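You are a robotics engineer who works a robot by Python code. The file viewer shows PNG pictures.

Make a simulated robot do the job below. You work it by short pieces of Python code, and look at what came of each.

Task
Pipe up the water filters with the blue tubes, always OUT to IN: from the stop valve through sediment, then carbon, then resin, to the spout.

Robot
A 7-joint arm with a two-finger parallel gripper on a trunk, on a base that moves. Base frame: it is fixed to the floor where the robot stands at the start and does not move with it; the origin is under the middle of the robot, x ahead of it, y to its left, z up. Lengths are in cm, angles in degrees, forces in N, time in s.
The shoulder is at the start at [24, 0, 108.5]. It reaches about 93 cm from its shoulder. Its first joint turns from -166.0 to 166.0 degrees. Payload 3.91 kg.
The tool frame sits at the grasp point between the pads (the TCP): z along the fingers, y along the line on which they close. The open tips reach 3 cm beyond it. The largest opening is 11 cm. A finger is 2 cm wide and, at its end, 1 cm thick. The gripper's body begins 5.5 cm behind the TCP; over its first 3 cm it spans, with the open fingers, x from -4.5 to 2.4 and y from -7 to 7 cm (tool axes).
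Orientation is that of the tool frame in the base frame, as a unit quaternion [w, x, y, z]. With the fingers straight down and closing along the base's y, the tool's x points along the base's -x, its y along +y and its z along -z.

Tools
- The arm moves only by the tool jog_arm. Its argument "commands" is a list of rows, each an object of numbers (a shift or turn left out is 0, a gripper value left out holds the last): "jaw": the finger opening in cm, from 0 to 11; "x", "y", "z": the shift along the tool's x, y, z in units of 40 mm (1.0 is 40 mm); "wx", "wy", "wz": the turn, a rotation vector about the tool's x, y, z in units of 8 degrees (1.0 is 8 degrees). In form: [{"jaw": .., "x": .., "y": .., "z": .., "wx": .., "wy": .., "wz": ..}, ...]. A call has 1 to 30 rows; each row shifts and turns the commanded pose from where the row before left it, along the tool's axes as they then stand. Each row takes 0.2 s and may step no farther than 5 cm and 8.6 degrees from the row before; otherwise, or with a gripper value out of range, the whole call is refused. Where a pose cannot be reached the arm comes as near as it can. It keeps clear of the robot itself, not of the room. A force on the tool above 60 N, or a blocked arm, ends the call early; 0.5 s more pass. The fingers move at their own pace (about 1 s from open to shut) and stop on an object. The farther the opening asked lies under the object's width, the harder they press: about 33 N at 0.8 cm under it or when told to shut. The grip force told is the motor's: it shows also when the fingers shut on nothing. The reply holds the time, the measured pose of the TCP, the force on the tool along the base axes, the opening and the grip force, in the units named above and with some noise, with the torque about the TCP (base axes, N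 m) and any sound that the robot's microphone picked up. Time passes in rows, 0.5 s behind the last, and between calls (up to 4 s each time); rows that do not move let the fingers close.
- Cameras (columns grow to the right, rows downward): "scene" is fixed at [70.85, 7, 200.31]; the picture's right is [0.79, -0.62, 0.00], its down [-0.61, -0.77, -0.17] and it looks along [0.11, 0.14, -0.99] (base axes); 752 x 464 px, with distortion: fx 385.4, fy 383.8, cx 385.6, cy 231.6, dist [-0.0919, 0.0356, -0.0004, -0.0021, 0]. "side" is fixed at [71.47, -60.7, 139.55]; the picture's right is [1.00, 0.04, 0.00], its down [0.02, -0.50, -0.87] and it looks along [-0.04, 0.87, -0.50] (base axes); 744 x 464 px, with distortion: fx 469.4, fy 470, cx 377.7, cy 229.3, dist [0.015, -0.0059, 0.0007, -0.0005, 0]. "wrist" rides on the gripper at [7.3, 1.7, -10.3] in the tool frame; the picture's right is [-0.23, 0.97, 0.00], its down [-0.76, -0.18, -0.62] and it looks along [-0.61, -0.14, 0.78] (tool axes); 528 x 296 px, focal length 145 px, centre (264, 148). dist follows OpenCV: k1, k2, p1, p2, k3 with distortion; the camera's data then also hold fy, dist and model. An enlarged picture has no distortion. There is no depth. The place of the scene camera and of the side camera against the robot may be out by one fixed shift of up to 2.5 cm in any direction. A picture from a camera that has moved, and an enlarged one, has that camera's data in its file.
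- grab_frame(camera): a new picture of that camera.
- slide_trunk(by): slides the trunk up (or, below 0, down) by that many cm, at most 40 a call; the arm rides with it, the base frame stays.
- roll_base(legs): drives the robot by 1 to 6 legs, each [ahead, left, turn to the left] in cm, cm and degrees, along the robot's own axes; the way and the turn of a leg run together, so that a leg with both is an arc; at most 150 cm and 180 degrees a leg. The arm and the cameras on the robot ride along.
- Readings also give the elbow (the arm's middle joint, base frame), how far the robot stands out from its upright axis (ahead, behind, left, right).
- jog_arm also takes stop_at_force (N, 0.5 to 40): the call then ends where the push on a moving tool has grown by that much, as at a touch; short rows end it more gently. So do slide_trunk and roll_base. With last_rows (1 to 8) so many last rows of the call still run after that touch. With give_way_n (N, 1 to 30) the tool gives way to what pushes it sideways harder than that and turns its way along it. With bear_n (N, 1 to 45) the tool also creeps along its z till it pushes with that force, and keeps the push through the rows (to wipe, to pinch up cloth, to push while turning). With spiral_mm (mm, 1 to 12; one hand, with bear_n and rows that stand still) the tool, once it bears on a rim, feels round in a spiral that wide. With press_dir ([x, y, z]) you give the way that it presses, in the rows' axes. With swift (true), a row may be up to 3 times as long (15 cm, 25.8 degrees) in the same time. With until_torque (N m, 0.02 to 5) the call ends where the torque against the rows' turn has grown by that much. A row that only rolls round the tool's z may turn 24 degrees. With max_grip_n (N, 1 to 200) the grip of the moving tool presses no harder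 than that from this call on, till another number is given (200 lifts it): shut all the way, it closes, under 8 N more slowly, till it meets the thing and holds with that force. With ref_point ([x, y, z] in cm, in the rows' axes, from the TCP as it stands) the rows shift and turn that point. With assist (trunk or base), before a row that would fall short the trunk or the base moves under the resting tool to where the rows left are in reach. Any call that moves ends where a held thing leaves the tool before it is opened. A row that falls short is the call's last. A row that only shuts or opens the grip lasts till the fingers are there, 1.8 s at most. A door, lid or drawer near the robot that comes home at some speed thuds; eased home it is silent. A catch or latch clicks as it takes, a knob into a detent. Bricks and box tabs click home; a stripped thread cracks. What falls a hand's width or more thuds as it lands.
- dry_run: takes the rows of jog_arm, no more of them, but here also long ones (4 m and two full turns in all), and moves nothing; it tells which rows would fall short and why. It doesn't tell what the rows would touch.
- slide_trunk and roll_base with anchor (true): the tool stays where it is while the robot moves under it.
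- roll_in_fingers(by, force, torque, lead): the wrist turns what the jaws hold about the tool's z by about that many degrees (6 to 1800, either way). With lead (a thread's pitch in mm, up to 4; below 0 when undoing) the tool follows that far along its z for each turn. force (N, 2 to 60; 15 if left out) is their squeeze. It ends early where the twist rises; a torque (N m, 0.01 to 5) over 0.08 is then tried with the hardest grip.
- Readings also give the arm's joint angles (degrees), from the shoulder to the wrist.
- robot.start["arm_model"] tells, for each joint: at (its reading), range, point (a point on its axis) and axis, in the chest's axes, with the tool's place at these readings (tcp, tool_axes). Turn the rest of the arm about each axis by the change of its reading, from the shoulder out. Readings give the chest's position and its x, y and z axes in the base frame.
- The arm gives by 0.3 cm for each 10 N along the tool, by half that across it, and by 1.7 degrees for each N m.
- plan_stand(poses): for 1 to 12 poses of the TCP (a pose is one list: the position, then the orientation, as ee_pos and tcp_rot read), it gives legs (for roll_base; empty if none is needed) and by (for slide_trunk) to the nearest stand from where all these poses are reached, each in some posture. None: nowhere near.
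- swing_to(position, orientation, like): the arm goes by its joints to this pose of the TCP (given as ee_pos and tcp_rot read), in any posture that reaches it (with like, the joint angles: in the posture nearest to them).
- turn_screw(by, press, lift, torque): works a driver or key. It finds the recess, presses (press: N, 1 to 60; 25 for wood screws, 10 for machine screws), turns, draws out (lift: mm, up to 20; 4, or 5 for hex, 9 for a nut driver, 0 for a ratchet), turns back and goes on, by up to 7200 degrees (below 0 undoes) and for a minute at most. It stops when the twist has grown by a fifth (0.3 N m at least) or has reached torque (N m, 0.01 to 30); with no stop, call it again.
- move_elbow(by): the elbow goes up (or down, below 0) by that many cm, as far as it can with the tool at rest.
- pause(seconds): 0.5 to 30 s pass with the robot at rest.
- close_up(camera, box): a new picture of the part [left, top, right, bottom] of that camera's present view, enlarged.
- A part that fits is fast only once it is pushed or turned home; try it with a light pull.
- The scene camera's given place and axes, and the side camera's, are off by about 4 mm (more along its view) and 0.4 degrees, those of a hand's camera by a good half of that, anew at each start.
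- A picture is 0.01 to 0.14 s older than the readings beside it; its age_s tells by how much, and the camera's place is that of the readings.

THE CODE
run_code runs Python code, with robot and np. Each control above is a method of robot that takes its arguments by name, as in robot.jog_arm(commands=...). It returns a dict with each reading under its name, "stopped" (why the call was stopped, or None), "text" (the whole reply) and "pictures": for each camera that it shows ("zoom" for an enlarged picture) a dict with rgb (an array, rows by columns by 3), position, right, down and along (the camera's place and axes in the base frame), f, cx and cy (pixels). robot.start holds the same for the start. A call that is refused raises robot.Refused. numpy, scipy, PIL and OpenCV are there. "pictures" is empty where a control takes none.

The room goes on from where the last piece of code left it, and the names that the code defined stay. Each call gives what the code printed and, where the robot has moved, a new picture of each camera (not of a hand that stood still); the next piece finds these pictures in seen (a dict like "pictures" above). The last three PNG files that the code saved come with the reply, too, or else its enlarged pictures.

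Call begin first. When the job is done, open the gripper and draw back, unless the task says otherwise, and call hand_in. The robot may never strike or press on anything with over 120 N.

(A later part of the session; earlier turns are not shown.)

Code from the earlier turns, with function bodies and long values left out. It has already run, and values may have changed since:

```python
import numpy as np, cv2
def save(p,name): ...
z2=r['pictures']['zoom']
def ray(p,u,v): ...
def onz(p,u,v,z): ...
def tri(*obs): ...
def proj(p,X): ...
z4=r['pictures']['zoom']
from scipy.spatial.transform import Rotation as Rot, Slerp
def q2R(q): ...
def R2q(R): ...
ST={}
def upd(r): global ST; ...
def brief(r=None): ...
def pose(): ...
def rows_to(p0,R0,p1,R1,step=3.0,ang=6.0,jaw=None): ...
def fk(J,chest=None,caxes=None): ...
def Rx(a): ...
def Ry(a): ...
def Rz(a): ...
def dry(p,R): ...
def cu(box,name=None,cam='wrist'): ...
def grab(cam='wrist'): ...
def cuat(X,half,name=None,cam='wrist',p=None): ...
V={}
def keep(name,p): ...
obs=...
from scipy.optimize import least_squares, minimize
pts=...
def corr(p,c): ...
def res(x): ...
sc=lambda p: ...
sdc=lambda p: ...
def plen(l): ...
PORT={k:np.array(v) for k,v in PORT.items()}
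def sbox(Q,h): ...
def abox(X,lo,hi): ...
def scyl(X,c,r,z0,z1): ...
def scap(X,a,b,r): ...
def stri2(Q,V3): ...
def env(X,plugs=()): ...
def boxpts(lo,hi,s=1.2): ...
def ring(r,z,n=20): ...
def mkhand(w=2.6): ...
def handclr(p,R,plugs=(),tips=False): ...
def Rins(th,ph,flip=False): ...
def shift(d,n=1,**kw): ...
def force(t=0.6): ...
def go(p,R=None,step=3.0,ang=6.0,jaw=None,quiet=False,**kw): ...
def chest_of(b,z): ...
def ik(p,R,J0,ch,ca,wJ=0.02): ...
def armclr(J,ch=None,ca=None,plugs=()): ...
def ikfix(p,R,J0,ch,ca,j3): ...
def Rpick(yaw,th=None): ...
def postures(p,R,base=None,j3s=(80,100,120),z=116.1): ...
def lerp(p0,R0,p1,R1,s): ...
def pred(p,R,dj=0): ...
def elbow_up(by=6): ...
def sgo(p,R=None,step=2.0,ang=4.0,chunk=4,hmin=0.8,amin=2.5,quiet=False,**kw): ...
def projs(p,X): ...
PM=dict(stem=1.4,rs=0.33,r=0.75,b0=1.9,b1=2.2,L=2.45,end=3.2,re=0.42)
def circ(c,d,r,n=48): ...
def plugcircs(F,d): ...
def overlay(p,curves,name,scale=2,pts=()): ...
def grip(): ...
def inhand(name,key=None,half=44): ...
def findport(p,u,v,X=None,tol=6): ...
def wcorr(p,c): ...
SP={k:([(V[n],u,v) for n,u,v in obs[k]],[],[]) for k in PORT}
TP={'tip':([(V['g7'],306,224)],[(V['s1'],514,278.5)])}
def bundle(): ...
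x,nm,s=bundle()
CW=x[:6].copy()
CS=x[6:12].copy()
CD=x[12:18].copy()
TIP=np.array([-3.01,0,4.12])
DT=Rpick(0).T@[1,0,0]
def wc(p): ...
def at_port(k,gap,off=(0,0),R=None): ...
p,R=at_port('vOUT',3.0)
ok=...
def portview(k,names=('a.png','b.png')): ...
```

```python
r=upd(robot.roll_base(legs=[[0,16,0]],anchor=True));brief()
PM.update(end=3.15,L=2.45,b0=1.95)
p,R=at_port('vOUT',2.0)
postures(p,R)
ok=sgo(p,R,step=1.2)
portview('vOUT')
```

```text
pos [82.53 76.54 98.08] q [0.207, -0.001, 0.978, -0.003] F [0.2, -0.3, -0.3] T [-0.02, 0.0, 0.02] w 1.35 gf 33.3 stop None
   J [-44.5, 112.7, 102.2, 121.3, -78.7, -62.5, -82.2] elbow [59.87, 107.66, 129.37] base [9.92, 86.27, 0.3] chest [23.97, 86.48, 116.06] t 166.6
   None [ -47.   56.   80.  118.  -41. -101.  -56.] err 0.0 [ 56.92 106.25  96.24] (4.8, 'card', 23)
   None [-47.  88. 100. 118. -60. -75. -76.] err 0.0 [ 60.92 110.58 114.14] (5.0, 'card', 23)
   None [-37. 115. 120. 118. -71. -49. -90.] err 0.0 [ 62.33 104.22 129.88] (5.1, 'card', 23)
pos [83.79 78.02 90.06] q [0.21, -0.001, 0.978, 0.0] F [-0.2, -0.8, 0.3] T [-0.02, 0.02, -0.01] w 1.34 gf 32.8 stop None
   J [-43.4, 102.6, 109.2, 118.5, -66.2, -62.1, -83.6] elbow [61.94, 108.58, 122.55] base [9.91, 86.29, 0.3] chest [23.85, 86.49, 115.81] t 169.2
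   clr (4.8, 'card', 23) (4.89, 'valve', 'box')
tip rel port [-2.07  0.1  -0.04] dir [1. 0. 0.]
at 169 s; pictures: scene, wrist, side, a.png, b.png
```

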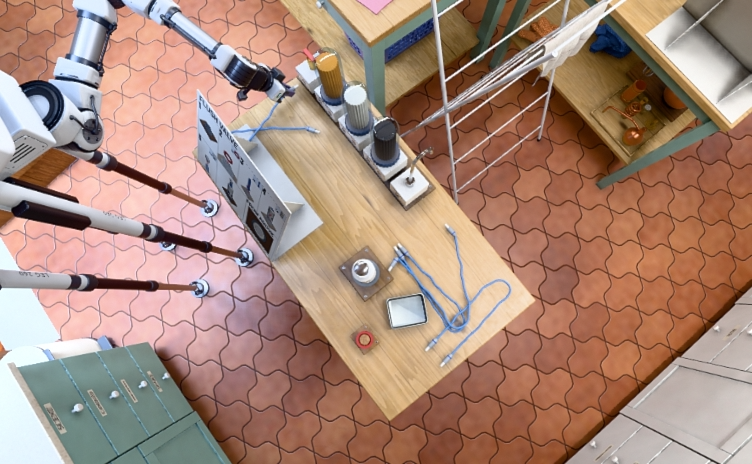

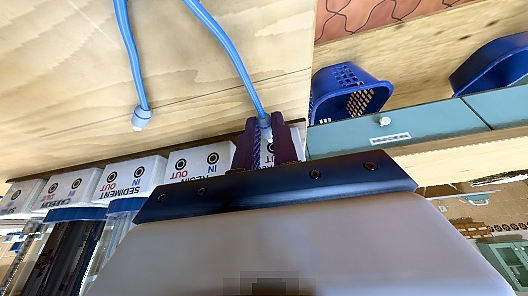

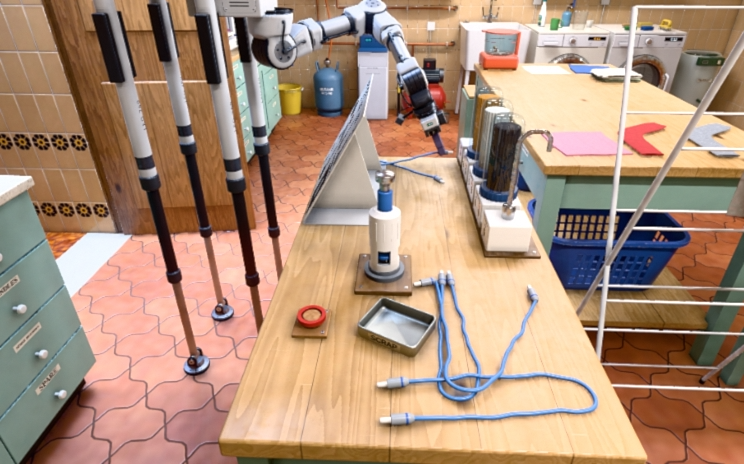

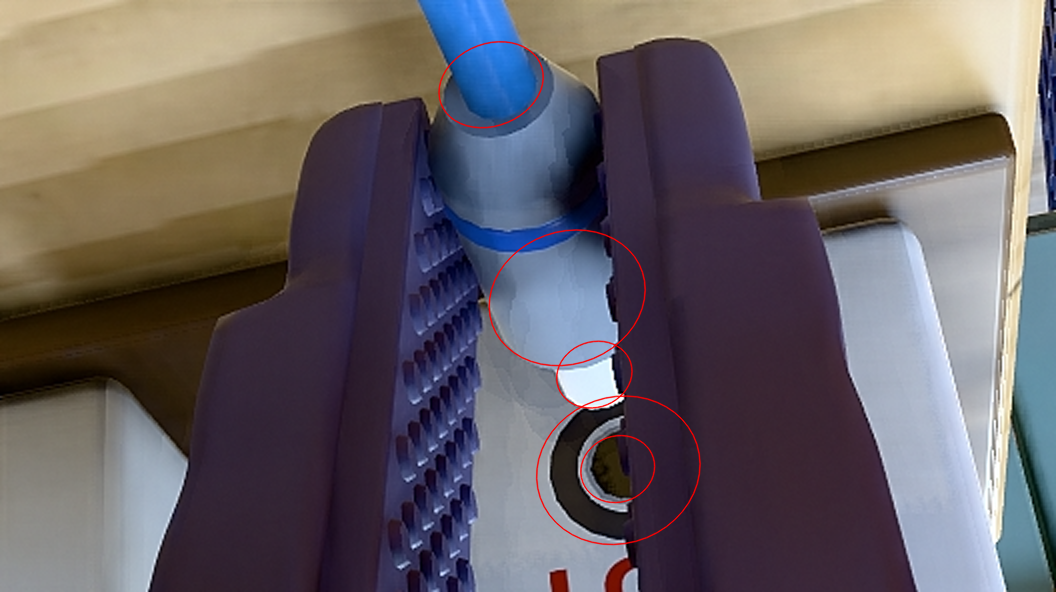

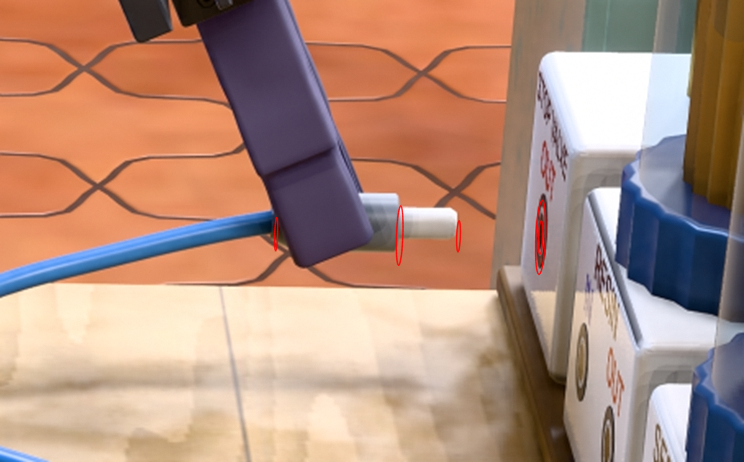

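```python
def mpose(n=4):
    ps=[];qs=[]
    for i in range(n):
        r=upd(robot.pause(seconds=0.5));ps.append(r['ee_pos']);qs.append(q2R(r['tcp_rot']))
    return np.mean(ps,0),Rot.from_matrix(np.array(qs)).mean().as_matrix(),np.std(ps,0)
shift([1.55,-0.08,-0.09],4)
print(mpose())
portview('vOUT')
```

```text
(array([85.39, 78.07, 89.98]), array([[-0.91, -0.  ,  0.41],
       [-0.  ,  1.  ,  0.  ],
       [-0.41, -0.  , -0.91]]), array([0., 0., 0.]))
tip rel port [-0.47  0.15 -0.12] dir [1. 0. 0.]
at 172 s; pictures: scene, wrist, side, a.png, b.png
```

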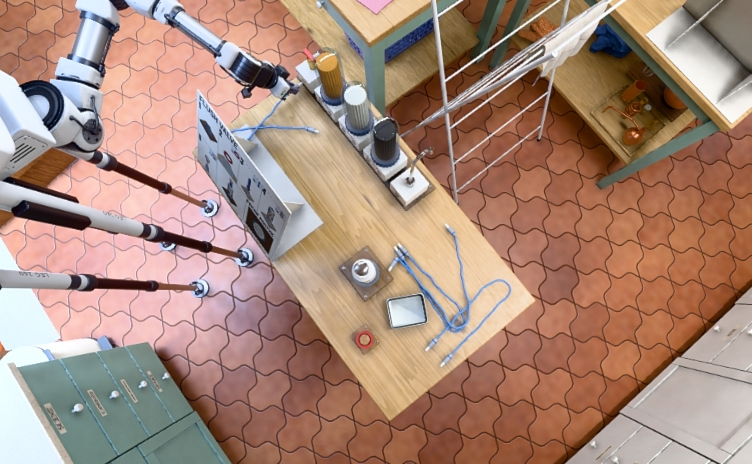

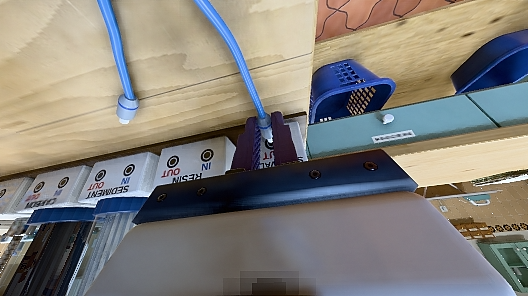

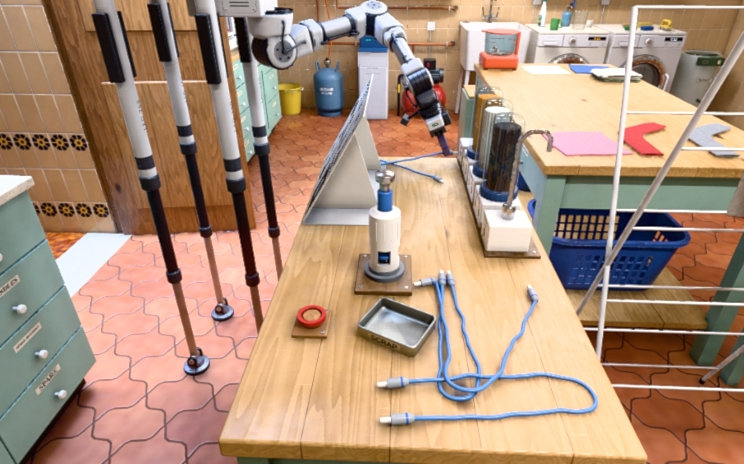

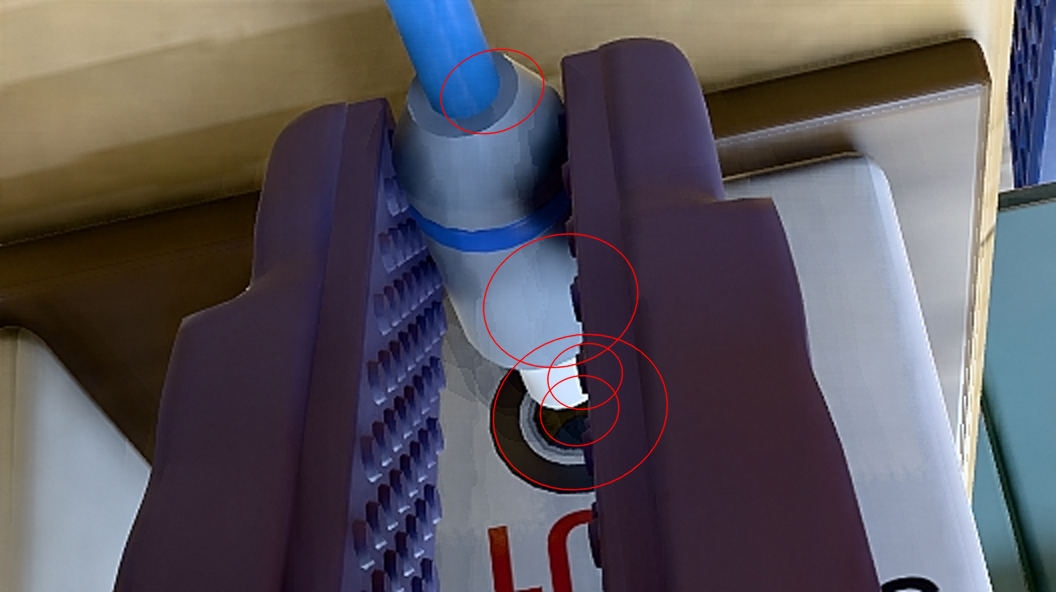

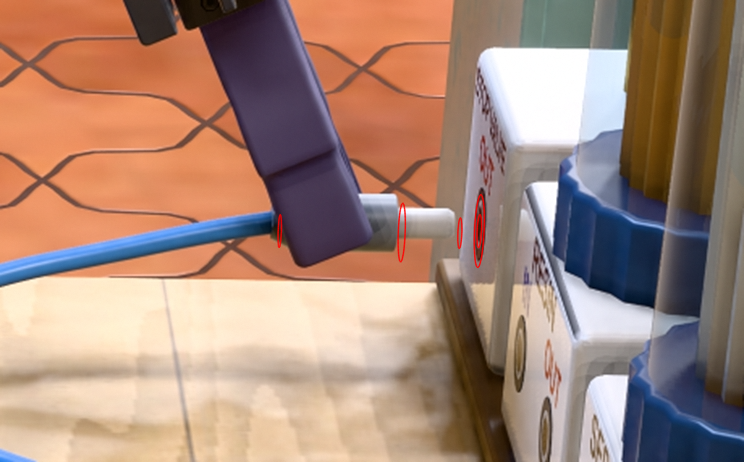

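```python
# tool pose from the hand camera's own pose (less noisy than ee_pos)
Ms=[];ts=[]
for n,v in V.items():
    if 'tool' in v and v['rgb'].shape[1]==528 and n not in('pv','c0'):
        pt,Rt=v['tool'];C=np.column_stack([v['right'],v['down'],v['along']]);Ms.append(Rt.T@C);ts.append(Rt.T@(v['position']-pt))
MR=Rot.from_matrix(np.array(Ms)).mean().as_matrix();Mt=np.median(ts,0);print(Mt,np.std(ts,0))
def cpose(g=None):
    g=g or grab();C=Rot.from_matrix(np.column_stack([g['right'],g['down'],g['along']])).as_matrix();R=C@MR.T
    return np.array(g['position'])-R@Mt,R
def sounds(r): return [l for l in r['text'].split('\n') if any(k in l.lower() for k in('sound','click','heard','thud','micro'))]
def tiprel(k):
    p,R=cpose();return p+R@TIP-PORT[k]
print(tiprel('vOUT'))
shift([0.3,0.04,0])
for i in range(13):
    r=shift([0.2,0,0]);f=np.array(r['ft_force']);print(i,tiprel('vOUT'),f,r['wrist_torque'],r['grip_width'],sounds(r))
    if f[0]<-7: break
portview('vOUT')
```

```text
[  7.34   1.73 -10.3 ] [0.07 0.09 0.06]
[-0.62 -0.   -0.1 ]
0 [-0.    0.02 -0.24] [-0.4 -0.6 -1.1] [-0.01, 0.01, -0.02] 1.34 []
1 [ 0.19  0.02 -0.11] [-0.1 -0.1  0. ] [0.01, -0.01, -0.01] 1.34 []
2 [ 0.33  0.12 -0.19] [-1.1 -0.4  0.8] [0.0, 0.01, 0.02] 1.34 []
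3 [ 0.59  0.01 -0.15] [-2.2  0.2  2.6] [0.04, -0.02, 0.04] 1.34 []
4 [ 0.7  -0.05 -0.12] [-4.3  0.1  0.2] [0.0, 0.06, 0.0] 1.34 []
5 [ 0.96  0.11 -0.14] [-2.8  1.9  0.2] [0.03, 0.04, 0.06] 1.34 []
6 [ 0.93 -0.02 -0.04] [-4.9  1.5  0.7] [0.04, 0.09, 0.09] 1.34 []
7 [ 1.11  0.05 -0.07] [-6.4  1.1  0.6] [0.03, 0.15, 0.05] 1.34 []
8 [ 1.19  0.01 -0.07] [-9.6  1.5  0.1] [0.08, 0.2, 0.04] 1.34 []
tip rel port [ 1.13  0.03 -0.2 ] dir [ 1.    0.   -0.01]
at 178 s; pictures: scene, wrist, side, a.png, b.png
```

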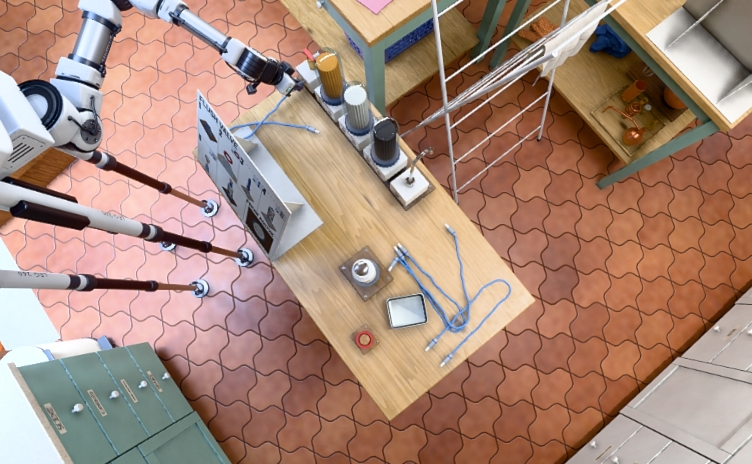

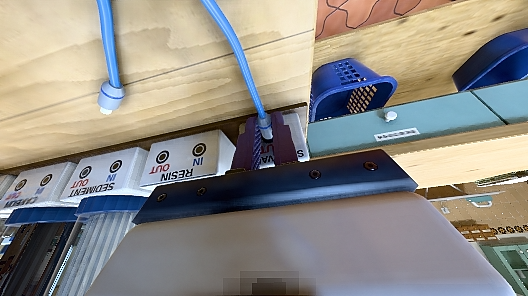

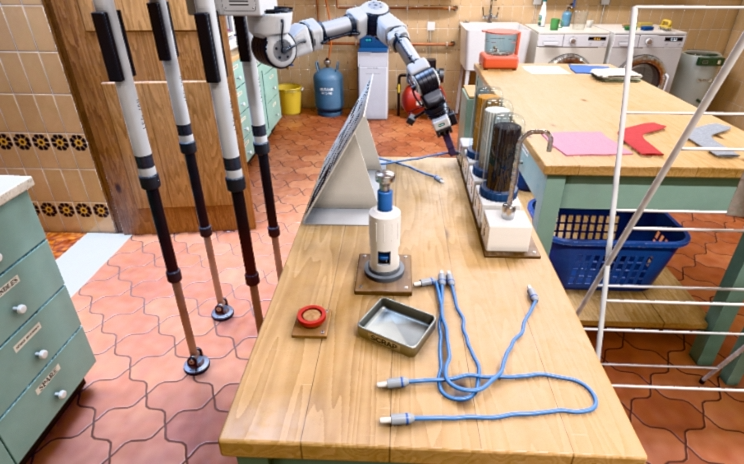

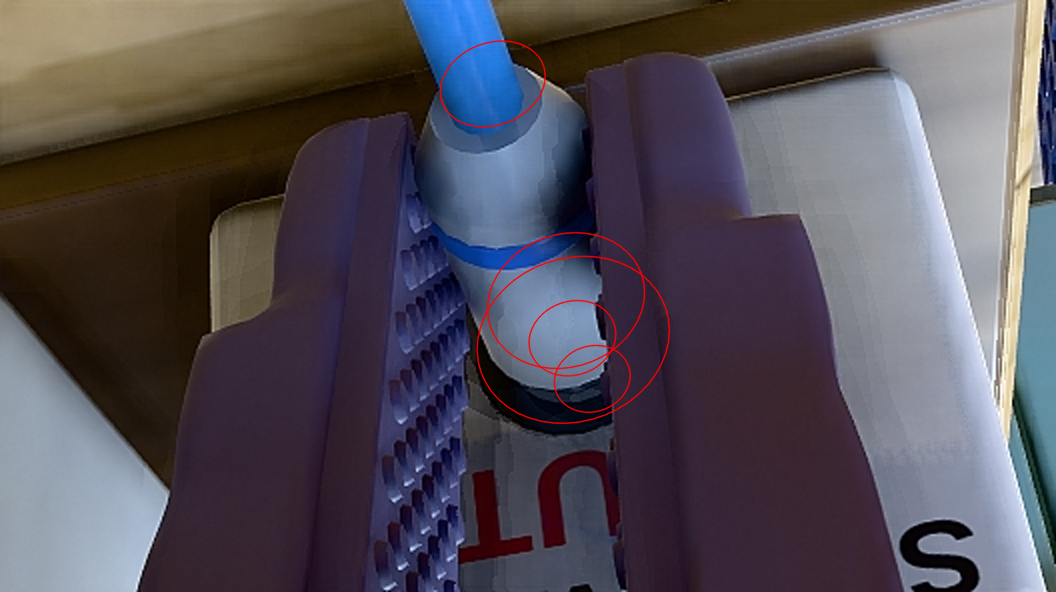

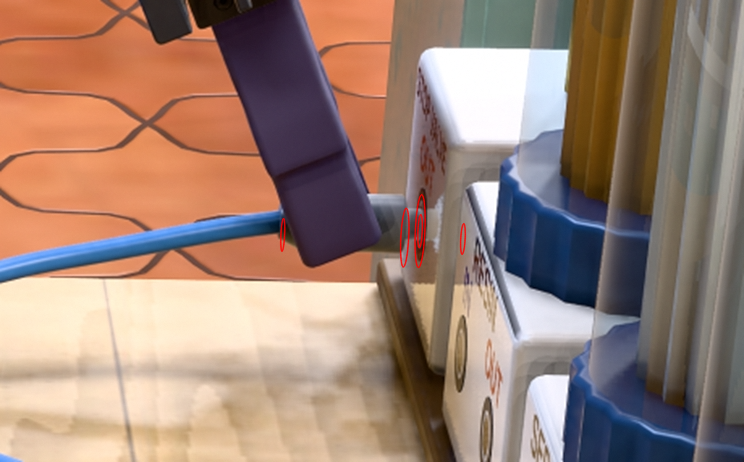

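```python
for i in range(10):
    r=shift([0.15,0,0]);f=np.array(r['ft_force']);print(i,tiprel('vOUT'),f,r['wrist_torque'],r['grip_width'],sounds(r))
    if f[0]<-23: break
print(r['text'])
portview('vOUT')
```

```text
0 [ 1.23  0.   -0.08] [-11.2   2.3  -0.3] [0.03, 0.21, 0.07] 1.34 []
1 [ 1.41  0.08 -0.11] [-9.3  1.   0.8] [0.07, 0.16, 0.05] 1.34 []
2 [ 1.62  0.1  -0.15] [-9.2  1.5  0.5] [0.05, 0.19, 0.04] 1.34 ['heard: snap']
3 [ 1.65  0.1  -0.16] [-12.2   1.8   0.9] [0.03, 0.18, 0.04] 1.34 []
4 [ 1.62  0.02 -0.22] [-14.9   1.4  -0.7] [0.05, 0.28, 0.06] 1.34 []
5 [ 1.69  0.02 -0.24] [-18.6   2.2   0.4] [0.01, 0.31, 0.1] 1.34 []
6 [ 1.61  0.11 -0.05] [-24.7   3.2   0. ] [0.03, 0.38, 0.06] 1.34 []
clock: 181.1
ee_pos: [87.42, 78.01, 90.06]
tcp_rot: [0.2, 0.0, 0.98, 0.002]
ft_force: [-24.7, 3.2, 0.0]
wrist_torque: [0.03, 0.38, 0.06]
grip_width: 1.34
grip_force: 32.9
joint angles: [-40.5, 101.0, 109.3, 109.9, -70.1, -61.2, -77.0]
elbow: [63.17, 107.08, 122.02]
joints allow a turn about the tool's z of: [250.0, -160.0]
trunk travel left (down, up): [-67.6, 0.7]
robot x, y, heading: [9.9, 86.29, 0.3]
stands out: [79.7, 34.0, 34.0, 34.0]
chest position: [23.83, 86.63, 116.19]
chest axes: [[1.0, 0.0052, 0.0018], [-0.0052, 1.0, -0.0002], [-0.0018, 0.0002, 1.0]]
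tip rel port [ 1.5   0.1  -0.13] dir [ 1.    0.   -0.02]
at 181 s; pictures: scene, wrist, side, a.png, b.png
```

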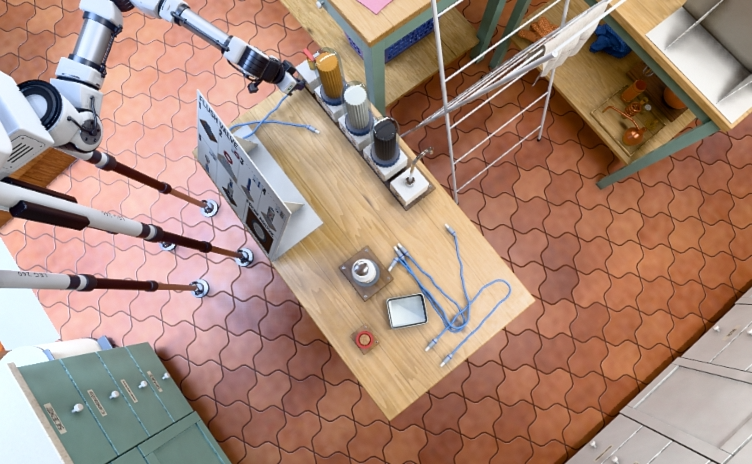

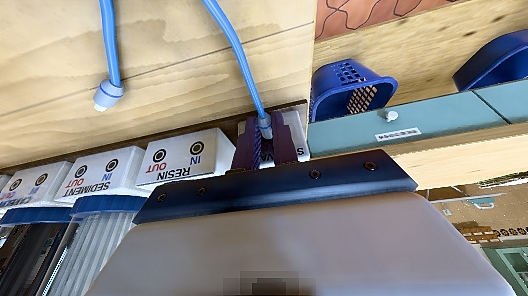

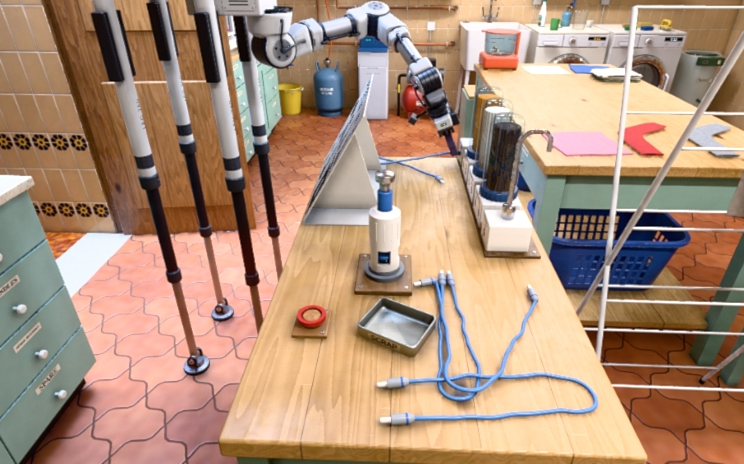

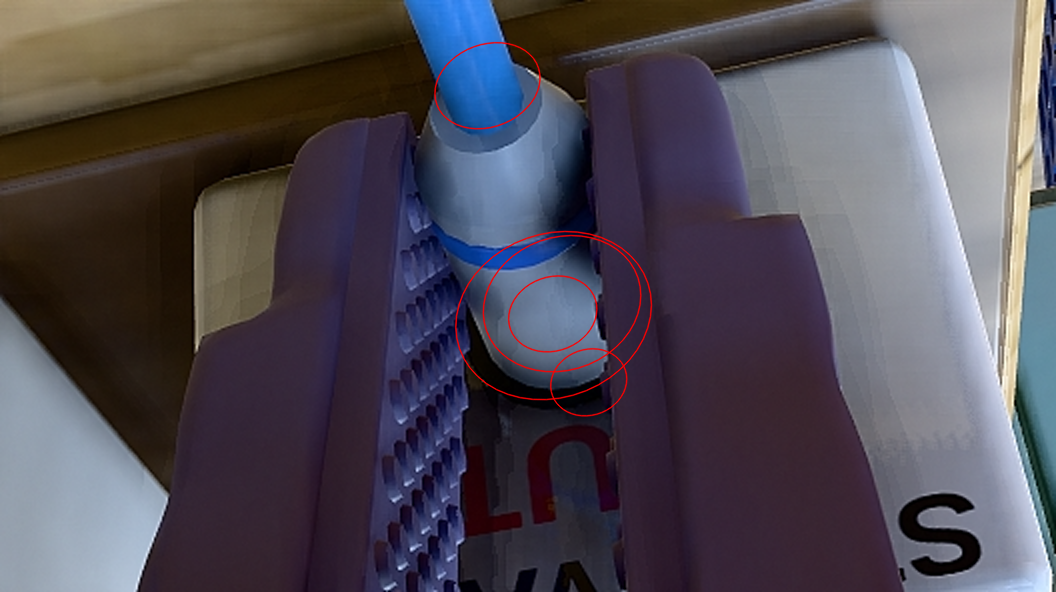

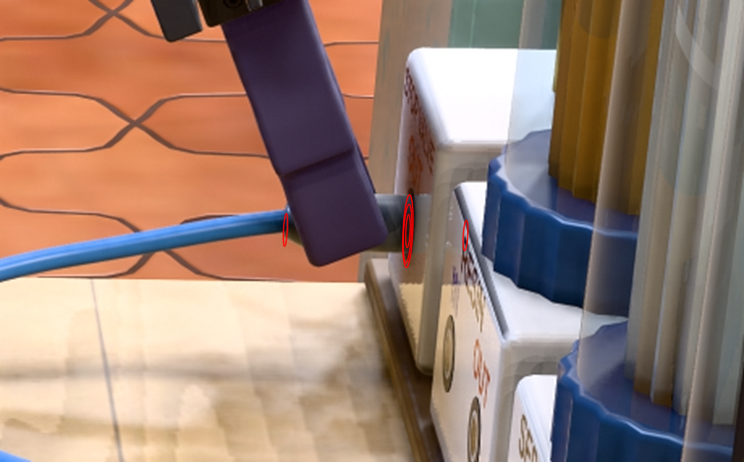

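```python
def tug(k,fmax=3.5):
    for i in range(16):
        f=np.array(ST['ft_force'])
        r=shift([-0.25 if f[0]<-10 else -0.1,0,0]);f=np.array(r['ft_force']);t=tiprel(k);print('  tug',t,f,sounds(r))
        if f[0]>fmax or t[0]<1.0: break
    held=f[0]>fmax and t[0]>1.2
    r=shift([0.15,0,0]);print('  neutral',tiprel(k),r['ft_force'],'held',held);return held
def release(up=7,jaw=3.0):
    upd(robot.jog_arm(commands=[{'jaw':jaw}]))
    p,R=pose();return sgo(p-3*R[:,2],R,step=1.0,quiet=True) and sgo(p-3*R[:,2]+[0,0,up-3],R,step=1.5)
if tug('vOUT'):
    release(10)
    cuat(PORT['vOUT']+[-2,0,0],40,'a.png',cam='side')
    cu([200,60,380,190],'b.png',cam='scene')
```

```text
tug [ 1.61  0.12 -0.06] [-18.8   1.8   0.1] []
  tug [ 1.62  0.12 -0.12] [-14.8   2.3   0.7] []
  tug [ 1.61  0.06 -0.23] [-6.5  0.3 -1.9] []
  tug [ 1.61  0.06 -0.24] [-4.2  1.5 -1.7] []
  tug [ 1.66 -0.04 -0.23] [-1.   1.6 -2.6] []
  tug [ 1.59  0.04 -0.2 ] [ 0.2  0.3 -3.1] []
  tug [ 1.63  0.2  -0.15] [ 2.4  0.4 -3.4] []
  tug [ 1.54  0.07 -0.07] [ 3.6  2.  -1.4] []
  neutral [ 1.54  0.08 -0.06] [0.8, 2.1, -1.1] held True
pos [86.18 77.83 99.54] q [0.21, 0.002, 0.978, 0.001] F [-1.0, -0.5, -0.1] T [-0.01, -0.02, 0.02] w 3.05 gf 0.0 stop None
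   J [-44.9, 108.1, 98.6, 114.7, -79.1, -66.8, -74.2] elbow [60.56, 108.55, 126.86] base [9.91, 86.29, 0.3] chest [23.91, 86.52, 116.32] t 188.5
   clr (10.0, 'card', 23) (5.83, 'housing', 'body')
at 188 s; pictures: scene, wrist, side, a.png, b.png
```

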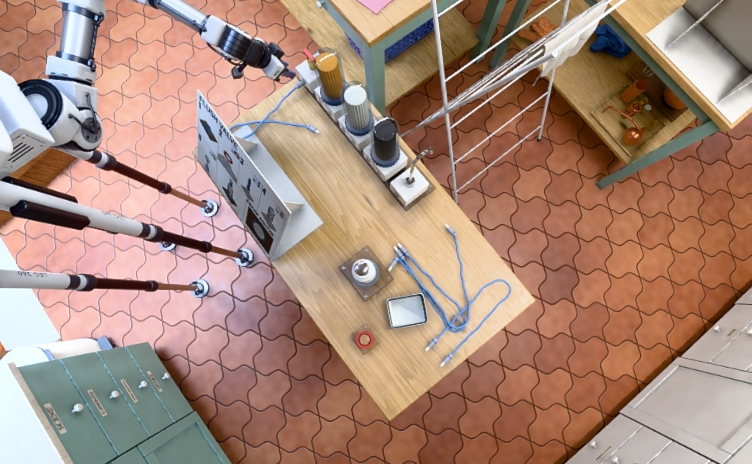

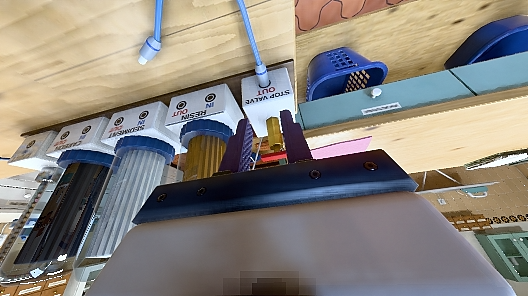

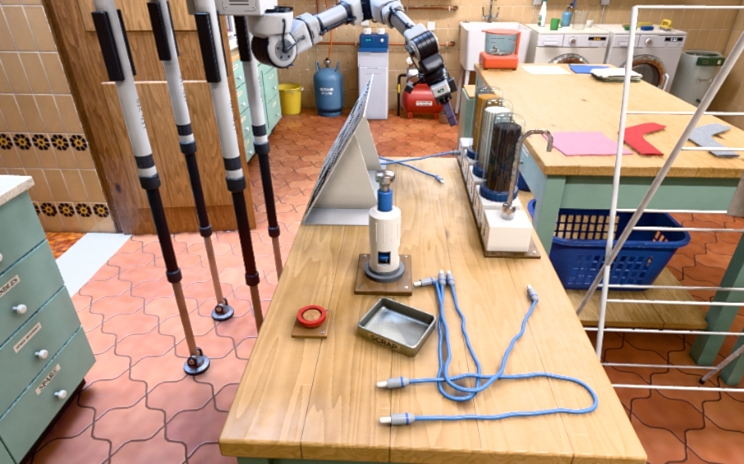

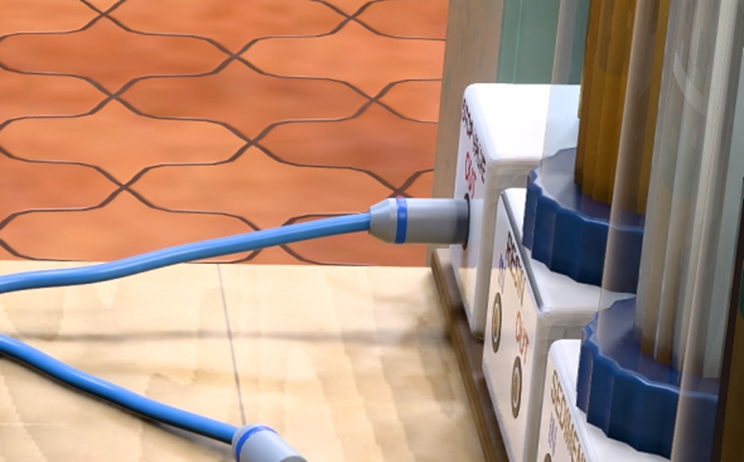

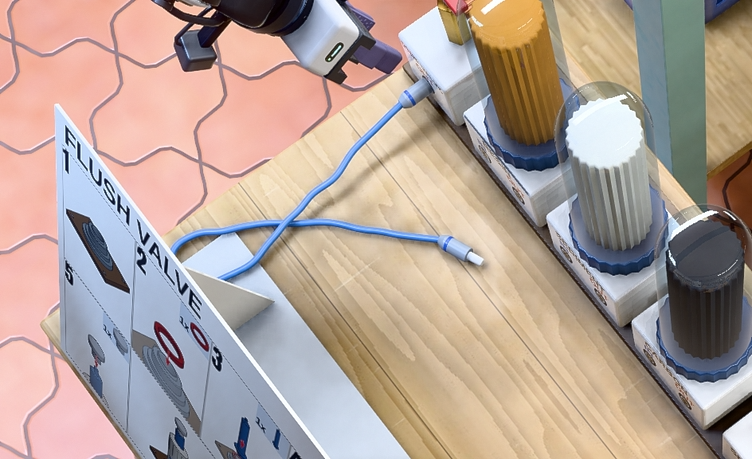

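```python
Q=np.array([81,64,85.])
a=sc(cuat(Q,32,'a.png',cam='scene'));b=sdc(cuat(Q,31,'b.png',cam='side'));c=wc(cuat(Q,44,'c.png'))
```

```text
at 188 s; pictures: a.png, b.png, c.png
```

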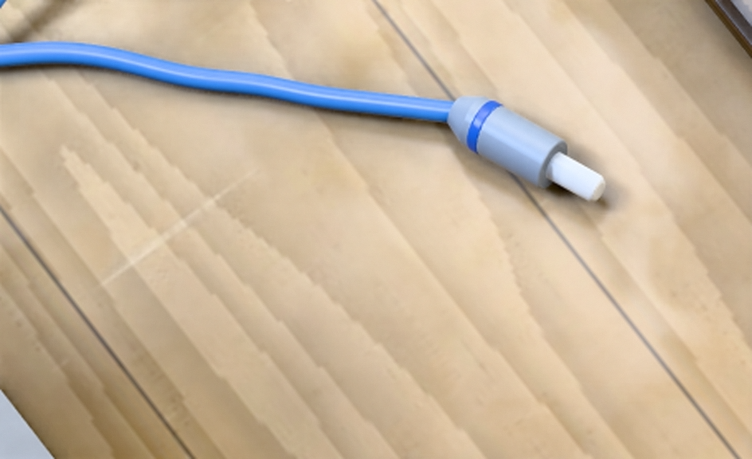

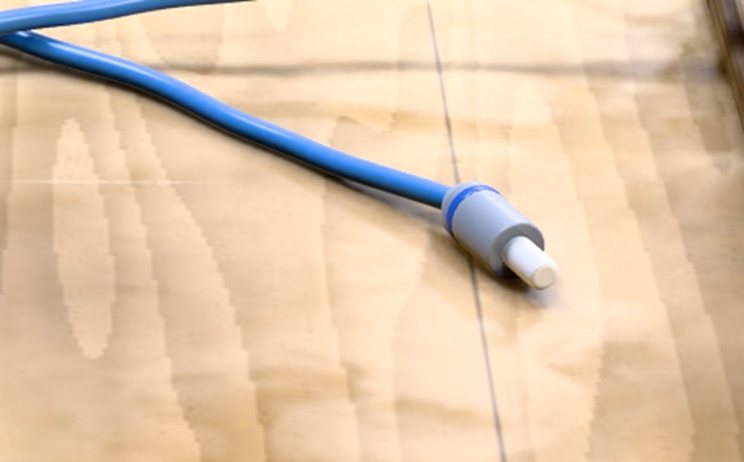

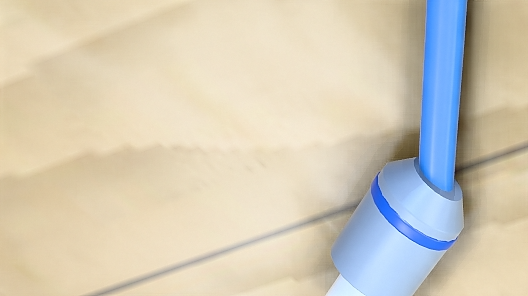

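```python
t_=tri((a,599,189),(b,543,276));f_=tri((a,554,165),(b,517,250));e_=tri((a,453,112),(c,437,175));print(t_,f_,e_)
e2=tri((a,453,112),(b,455,201));print(e2)
d=t_[0]-e2[0];print(np.linalg.norm(d));d/=np.linalg.norm(d);yaw=np.degrees(np.arctan2(d[1],d[0]));print(yaw,np.degrees(np.arcsin(d[2])))
G=t_[0]-3.3*d;R=Rpick(yaw);p=G-2.6*R[:,2];print(G,handclr(p,R));postures(p,R)
ok=sgo([81,72,101],Rpick(-25))
if ok: ok=sgo(p+[0,0,5],R)
g=wc(cuat(G,44,'a.png'));overlay(g,plugcircs(t_[0]-1.5*d,d),'a.png')
```

```text
(array([84.23, 62.25, 84.7 ]), [0.04, 0.04]) (array([83.68, 63.57, 84.77]), [0.01, 0.01]) (array([82.37, 66.47, 84.99]), [0.01, 0.01])
(array([82.41, 66.63, 84.68]), [0.01, 0.01])
4.743825589497573
-67.51296553048309 0.31524024383935617
[82.96 65.3  84.68] (2.1, 'housing', 'body')
   None [-39.  56.  80. 107. -62. -84.   7.] err 0.0 [ 59.51 102.76  96.55] (7.5, 'card', 20)
   None [-39.  82. 100. 107. -79. -59.  -3.] err 0.0 [ 63.79 106.22 110.89] (7.3, 'card', 21)
   None [-30. 106. 120. 107. -97. -33.  -4.] err 0.0 [ 65.72 101.52 124.85] (7.2, 'card', 21)
pos [ 80.86  71.94 100.91] q [0.203, 0.215, 0.954, -0.044] F [-0.4, 0.0, 0.1] T [-0.01, -0.01, 0.0] w 3.05 gf 0.0 stop None
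   J [-45.0, 107.4, 94.1, 121.9, -82.6, -62.9, -56.2] elbow [60.65, 108.87, 126.7] base [9.92, 86.29, 0.3] chest [23.87, 86.5, 116.1] t 191.0
   clr (7.9, 'card', 24) (5.13, 'card', 'cam')
pos [82.57 66.4  92.1 ] q [0.174, 0.543, 0.813, -0.117] F [0.6, 0.0, 0.2] T [0.0, 0.0, 0.0] w 3.05 gf 0.0 stop None
   J [-38.2, 93.9, 101.1, 109.4, -88.6, -54.0, -3.6] elbow [64.34, 106.15, 118.25] base [9.92, 86.29, 0.3] chest [23.98, 86.49, 116.65] t 194.7
   clr (7.4, 'card', 22) (2.68, 'housing', 'body')
at 195 s; pictures: scene, wrist, side, a.png
```

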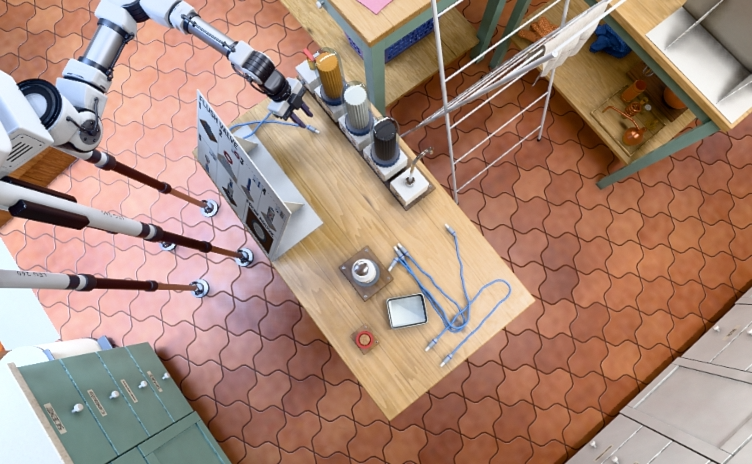

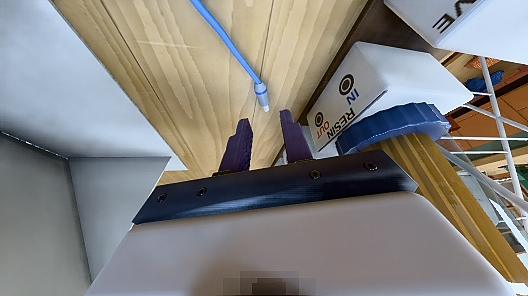

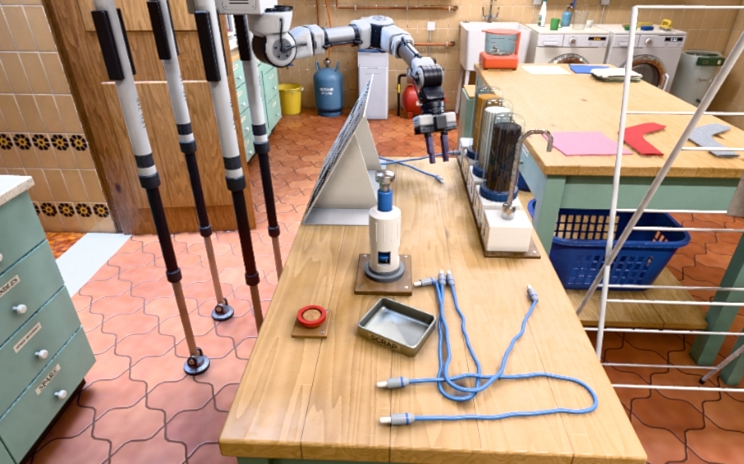

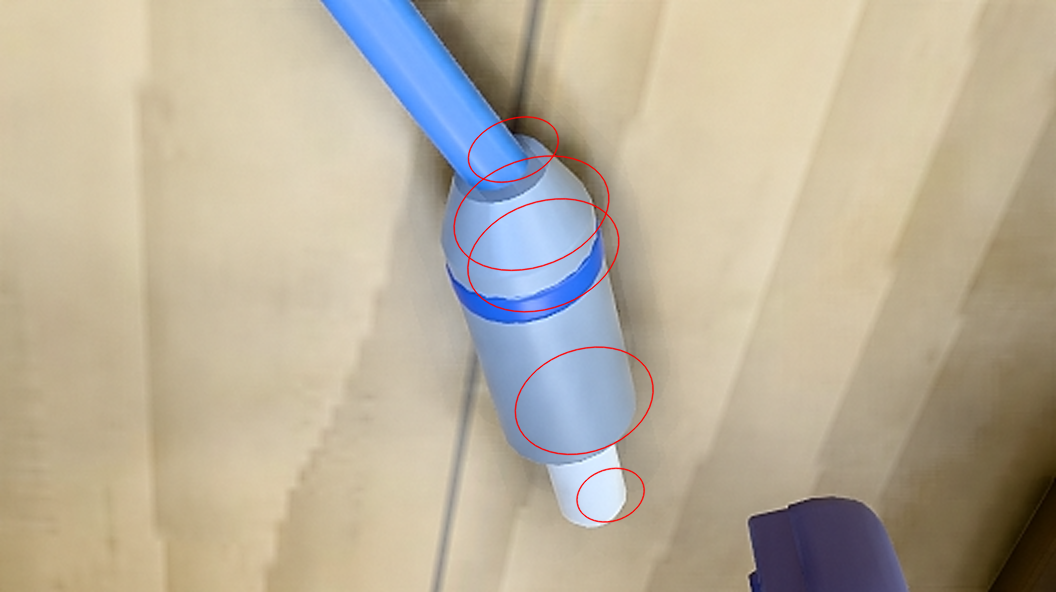

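```python
ZP=84.66
def plug_from(g,rear,tip,sc_=2):
    e_=onz(g,(rear[0]+.5)/sc_-.5,(rear[1]+.5)/sc_-.5,ZP);t_=onz(g,(tip[0]+.5)/sc_-.5,(tip[1]+.5)/sc_-.5,ZP)
    L=np.linalg.norm(t_-e_);d=(t_-e_)/L;F=e_+d*3.12;yaw=np.degrees(np.arctan2(d[1],d[0]));print('len',round(L,2),'yaw',round(yaw,1),'F',F);return F,yaw
def pick(F,yaw,jaw=3.0,gg=1.72,close=True):
    d=Rz(yaw)@[1,0,0];R=Rpick(yaw);G=np.array([F[0],F[1],ZP])-gg*d;p=G-2.72*R[:,2]
    if not sgo(p+[0,0,1.3],R,jaw=jaw,step=1.2,quiet=True): return False
    pc,_=cpose();shift([p[0]-pc[0],p[1]-pc[1],0])
    r=shift([0,0,-1.9],16,stop_at_force=2.5);pc,_=cpose();print('down at',pc,'aim',p,r['stopped'] is not None,r['ft_force'])
    if pc[2]>p[2]+0.3: print('!! stopped high');return False
    if close: grip()
    return True
F,yaw=plug_from(g,(500,167),(593,502))
if pick(F,yaw):
    p,R=pose();go(p+[0,0,3],R,step=1.0)
    g=wc(inhand('a.png','ih2'));p,R=cpose(g)
    overlay(g,plugcircs(p+R@(TIP-1.5*DT),R@DT),'a.png')
```

```text
len 4.59 yaw -68.2 F [83.52 63.44 84.66]
down at [82.38 66.04 87.04] aim [82.47 66.06 87.14] True [0.0, 0.3, 0.5]
pos [82.5  66.19 87.1 ] q [0.17, 0.551, 0.809, -0.114] F [0.0, 0.6, 0.4] T [0.01, 0.02, 0.0] w 1.28 gf 33.5 stop None
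   J [-36.4, 90.4, 105.8, 107.2, -84.3, -51.3, -3.2] elbow [64.8, 105.53, 115.83] base [9.91, 86.29, 0.3] chest [23.95, 86.6, 116.19] t 201.2
pos [82.46 66.06 90.23] q [0.17, 0.551, 0.809, -0.114] F [0.2, -0.2, -0.2] T [0.0, 0.0, 0.01] w 1.28 gf 33.4 stop None
   J [-37.1, 92.3, 102.6, 108.4, -86.9, -53.8, -3.0] elbow [64.6, 105.9, 116.86] base [9.91, 86.29, 0.3] chest [23.95, 86.6, 116.19] t 202.2
at 202 s; pictures: scene, wrist, side, a.png
```

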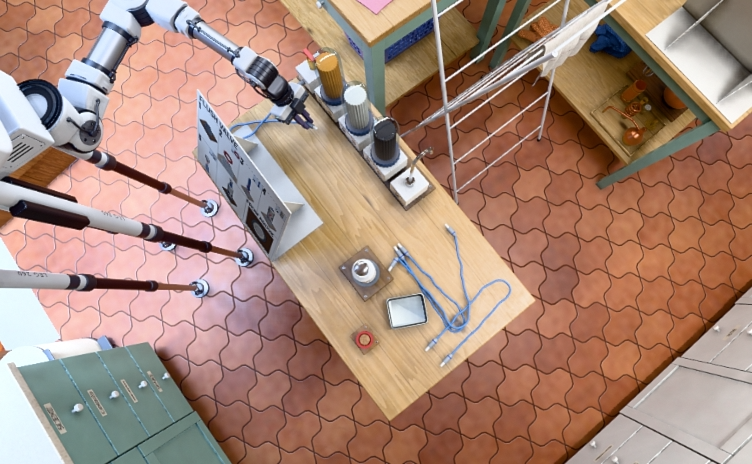

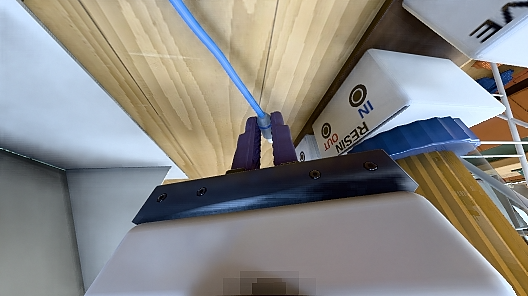

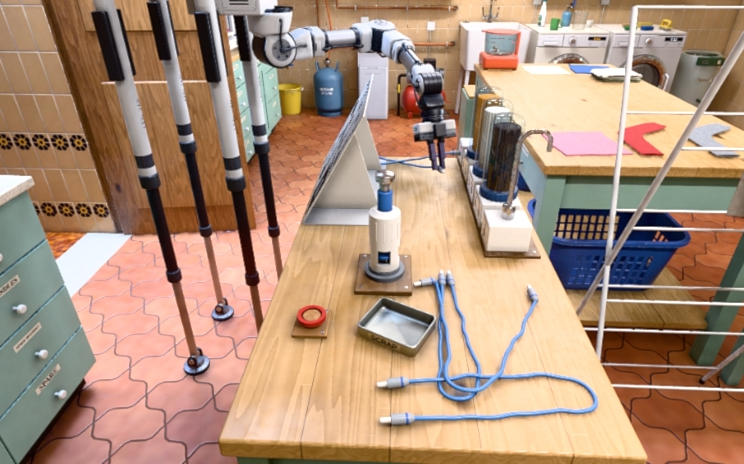

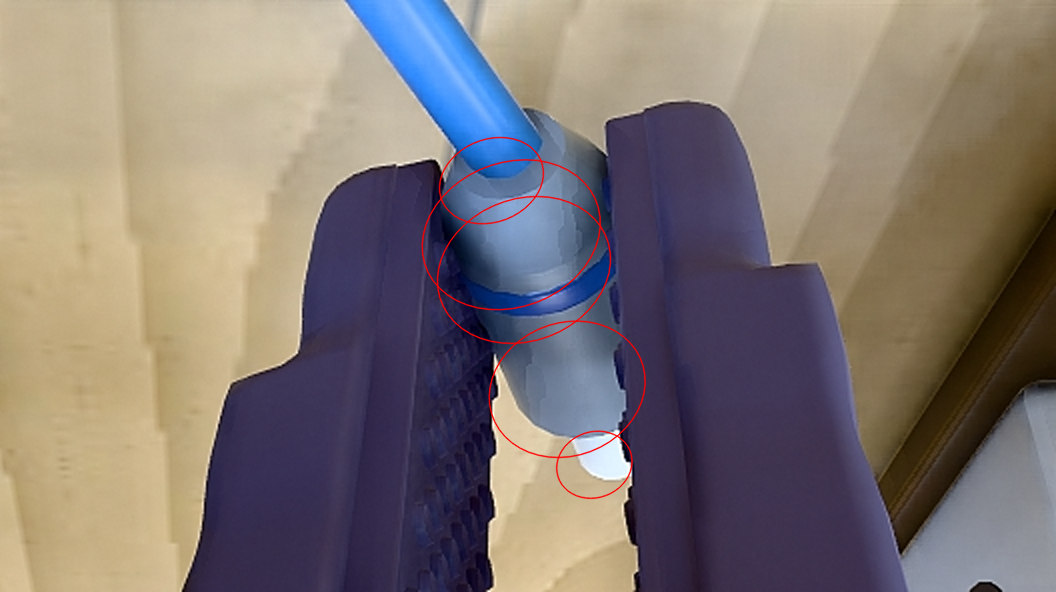

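```python
def wc(p):
    p=dict(p);p['tool']=cpose(p);return wcorr(p,CW)
def portview(k,names=('a.png','b.png')):
    g=wc(cu([224,108,312,157]));V['pv']=g;p,R=g['tool'];tip=p+R@TIP;d=R@DT
    cs=[circ(PORT[k],np.array([1.,0,0]),r) for r in(0.42,0.9)]+plugcircs(tip-1.5*d,d)[:2]+[plugcircs(tip-1.5*d,d)[-1]]
    overlay(g,cs,names[0])
    s_=sdc(cuat(tip-d*1.5+[0.5,-1.2,0.65],31,cam='side'));V['ps']=s_;save(s_,names[1])
    print('tip rel port',tip-PORT[k],'dir',d,'side px: tip',proj(s_,tip),'front',proj(s_,tip-1.5*d),'rear',proj(s_,tip-4.65*d),'port',proj(s_,PORT[k]),'px/cm %.1f'%(s_['f']/((tip-s_['position'])@s_['along'])))
p,R=at_port('sIN',1.5)
ok=sgo([81.5,61,92],Rpick(-30),step=1.2)
if ok: ok=sgo(p,R,step=1.2)
portview('sIN')
```

```text
elbow -> [66.17, 100.49, 123.83] J [-28.4, 105.2, 109.0, 112.4, -79.1, -48.8, -46.6] None
pos [81.46 60.96 92.  ] q [0.201, 0.252, 0.945, -0.054] F [1.0, -0.3, -0.8] T [-0.01, 0.01, 0.02] w 1.28 gf 32.8 stop None
   J [-24.0, 106.1, 108.8, 112.5, -75.0, -54.5, -65.5] elbow [66.85, 97.68, 124.51] base [9.92, 86.29, 0.3] chest [23.95, 86.5, 115.61] t 206.7
   clr (4.6, 'card', 22) (5.37, 'card', 'wrist')
   elbow -> [65.97, 94.59, 130.24] J [-18.8, 117.2, 118.7, 112.5, -81.1, -42.8, -68.7] None
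pos [84.43 56.58 90.07] q [0.207, 0.002, 0.978, 0.001] F [0.2, 0.0, 0.2] T [-0.02, 0.02, 0.02] w 1.28 gf 33.0 stop None
   J [-8.1, 105.7, 115.3, 98.5, -76.6, -63.3, -95.3] elbow [69.3, 88.34, 124.06] base [9.92, 86.29, 0.3] chest [23.86, 86.45, 115.99] t 210.2
   clr (6.0, 'card', 22) (4.36, 'housing', 'box')
tip rel port [-1.3   0.12 -0.01] dir [ 1.   -0.01 -0.  ] side px: tip [452.36 235.57] front [385.54 234.16] rear [245.43 231.19] port [510.84 238.52] px/cm 44.3
at 210 s; pictures: scene, wrist, side, a.png, b.png
```

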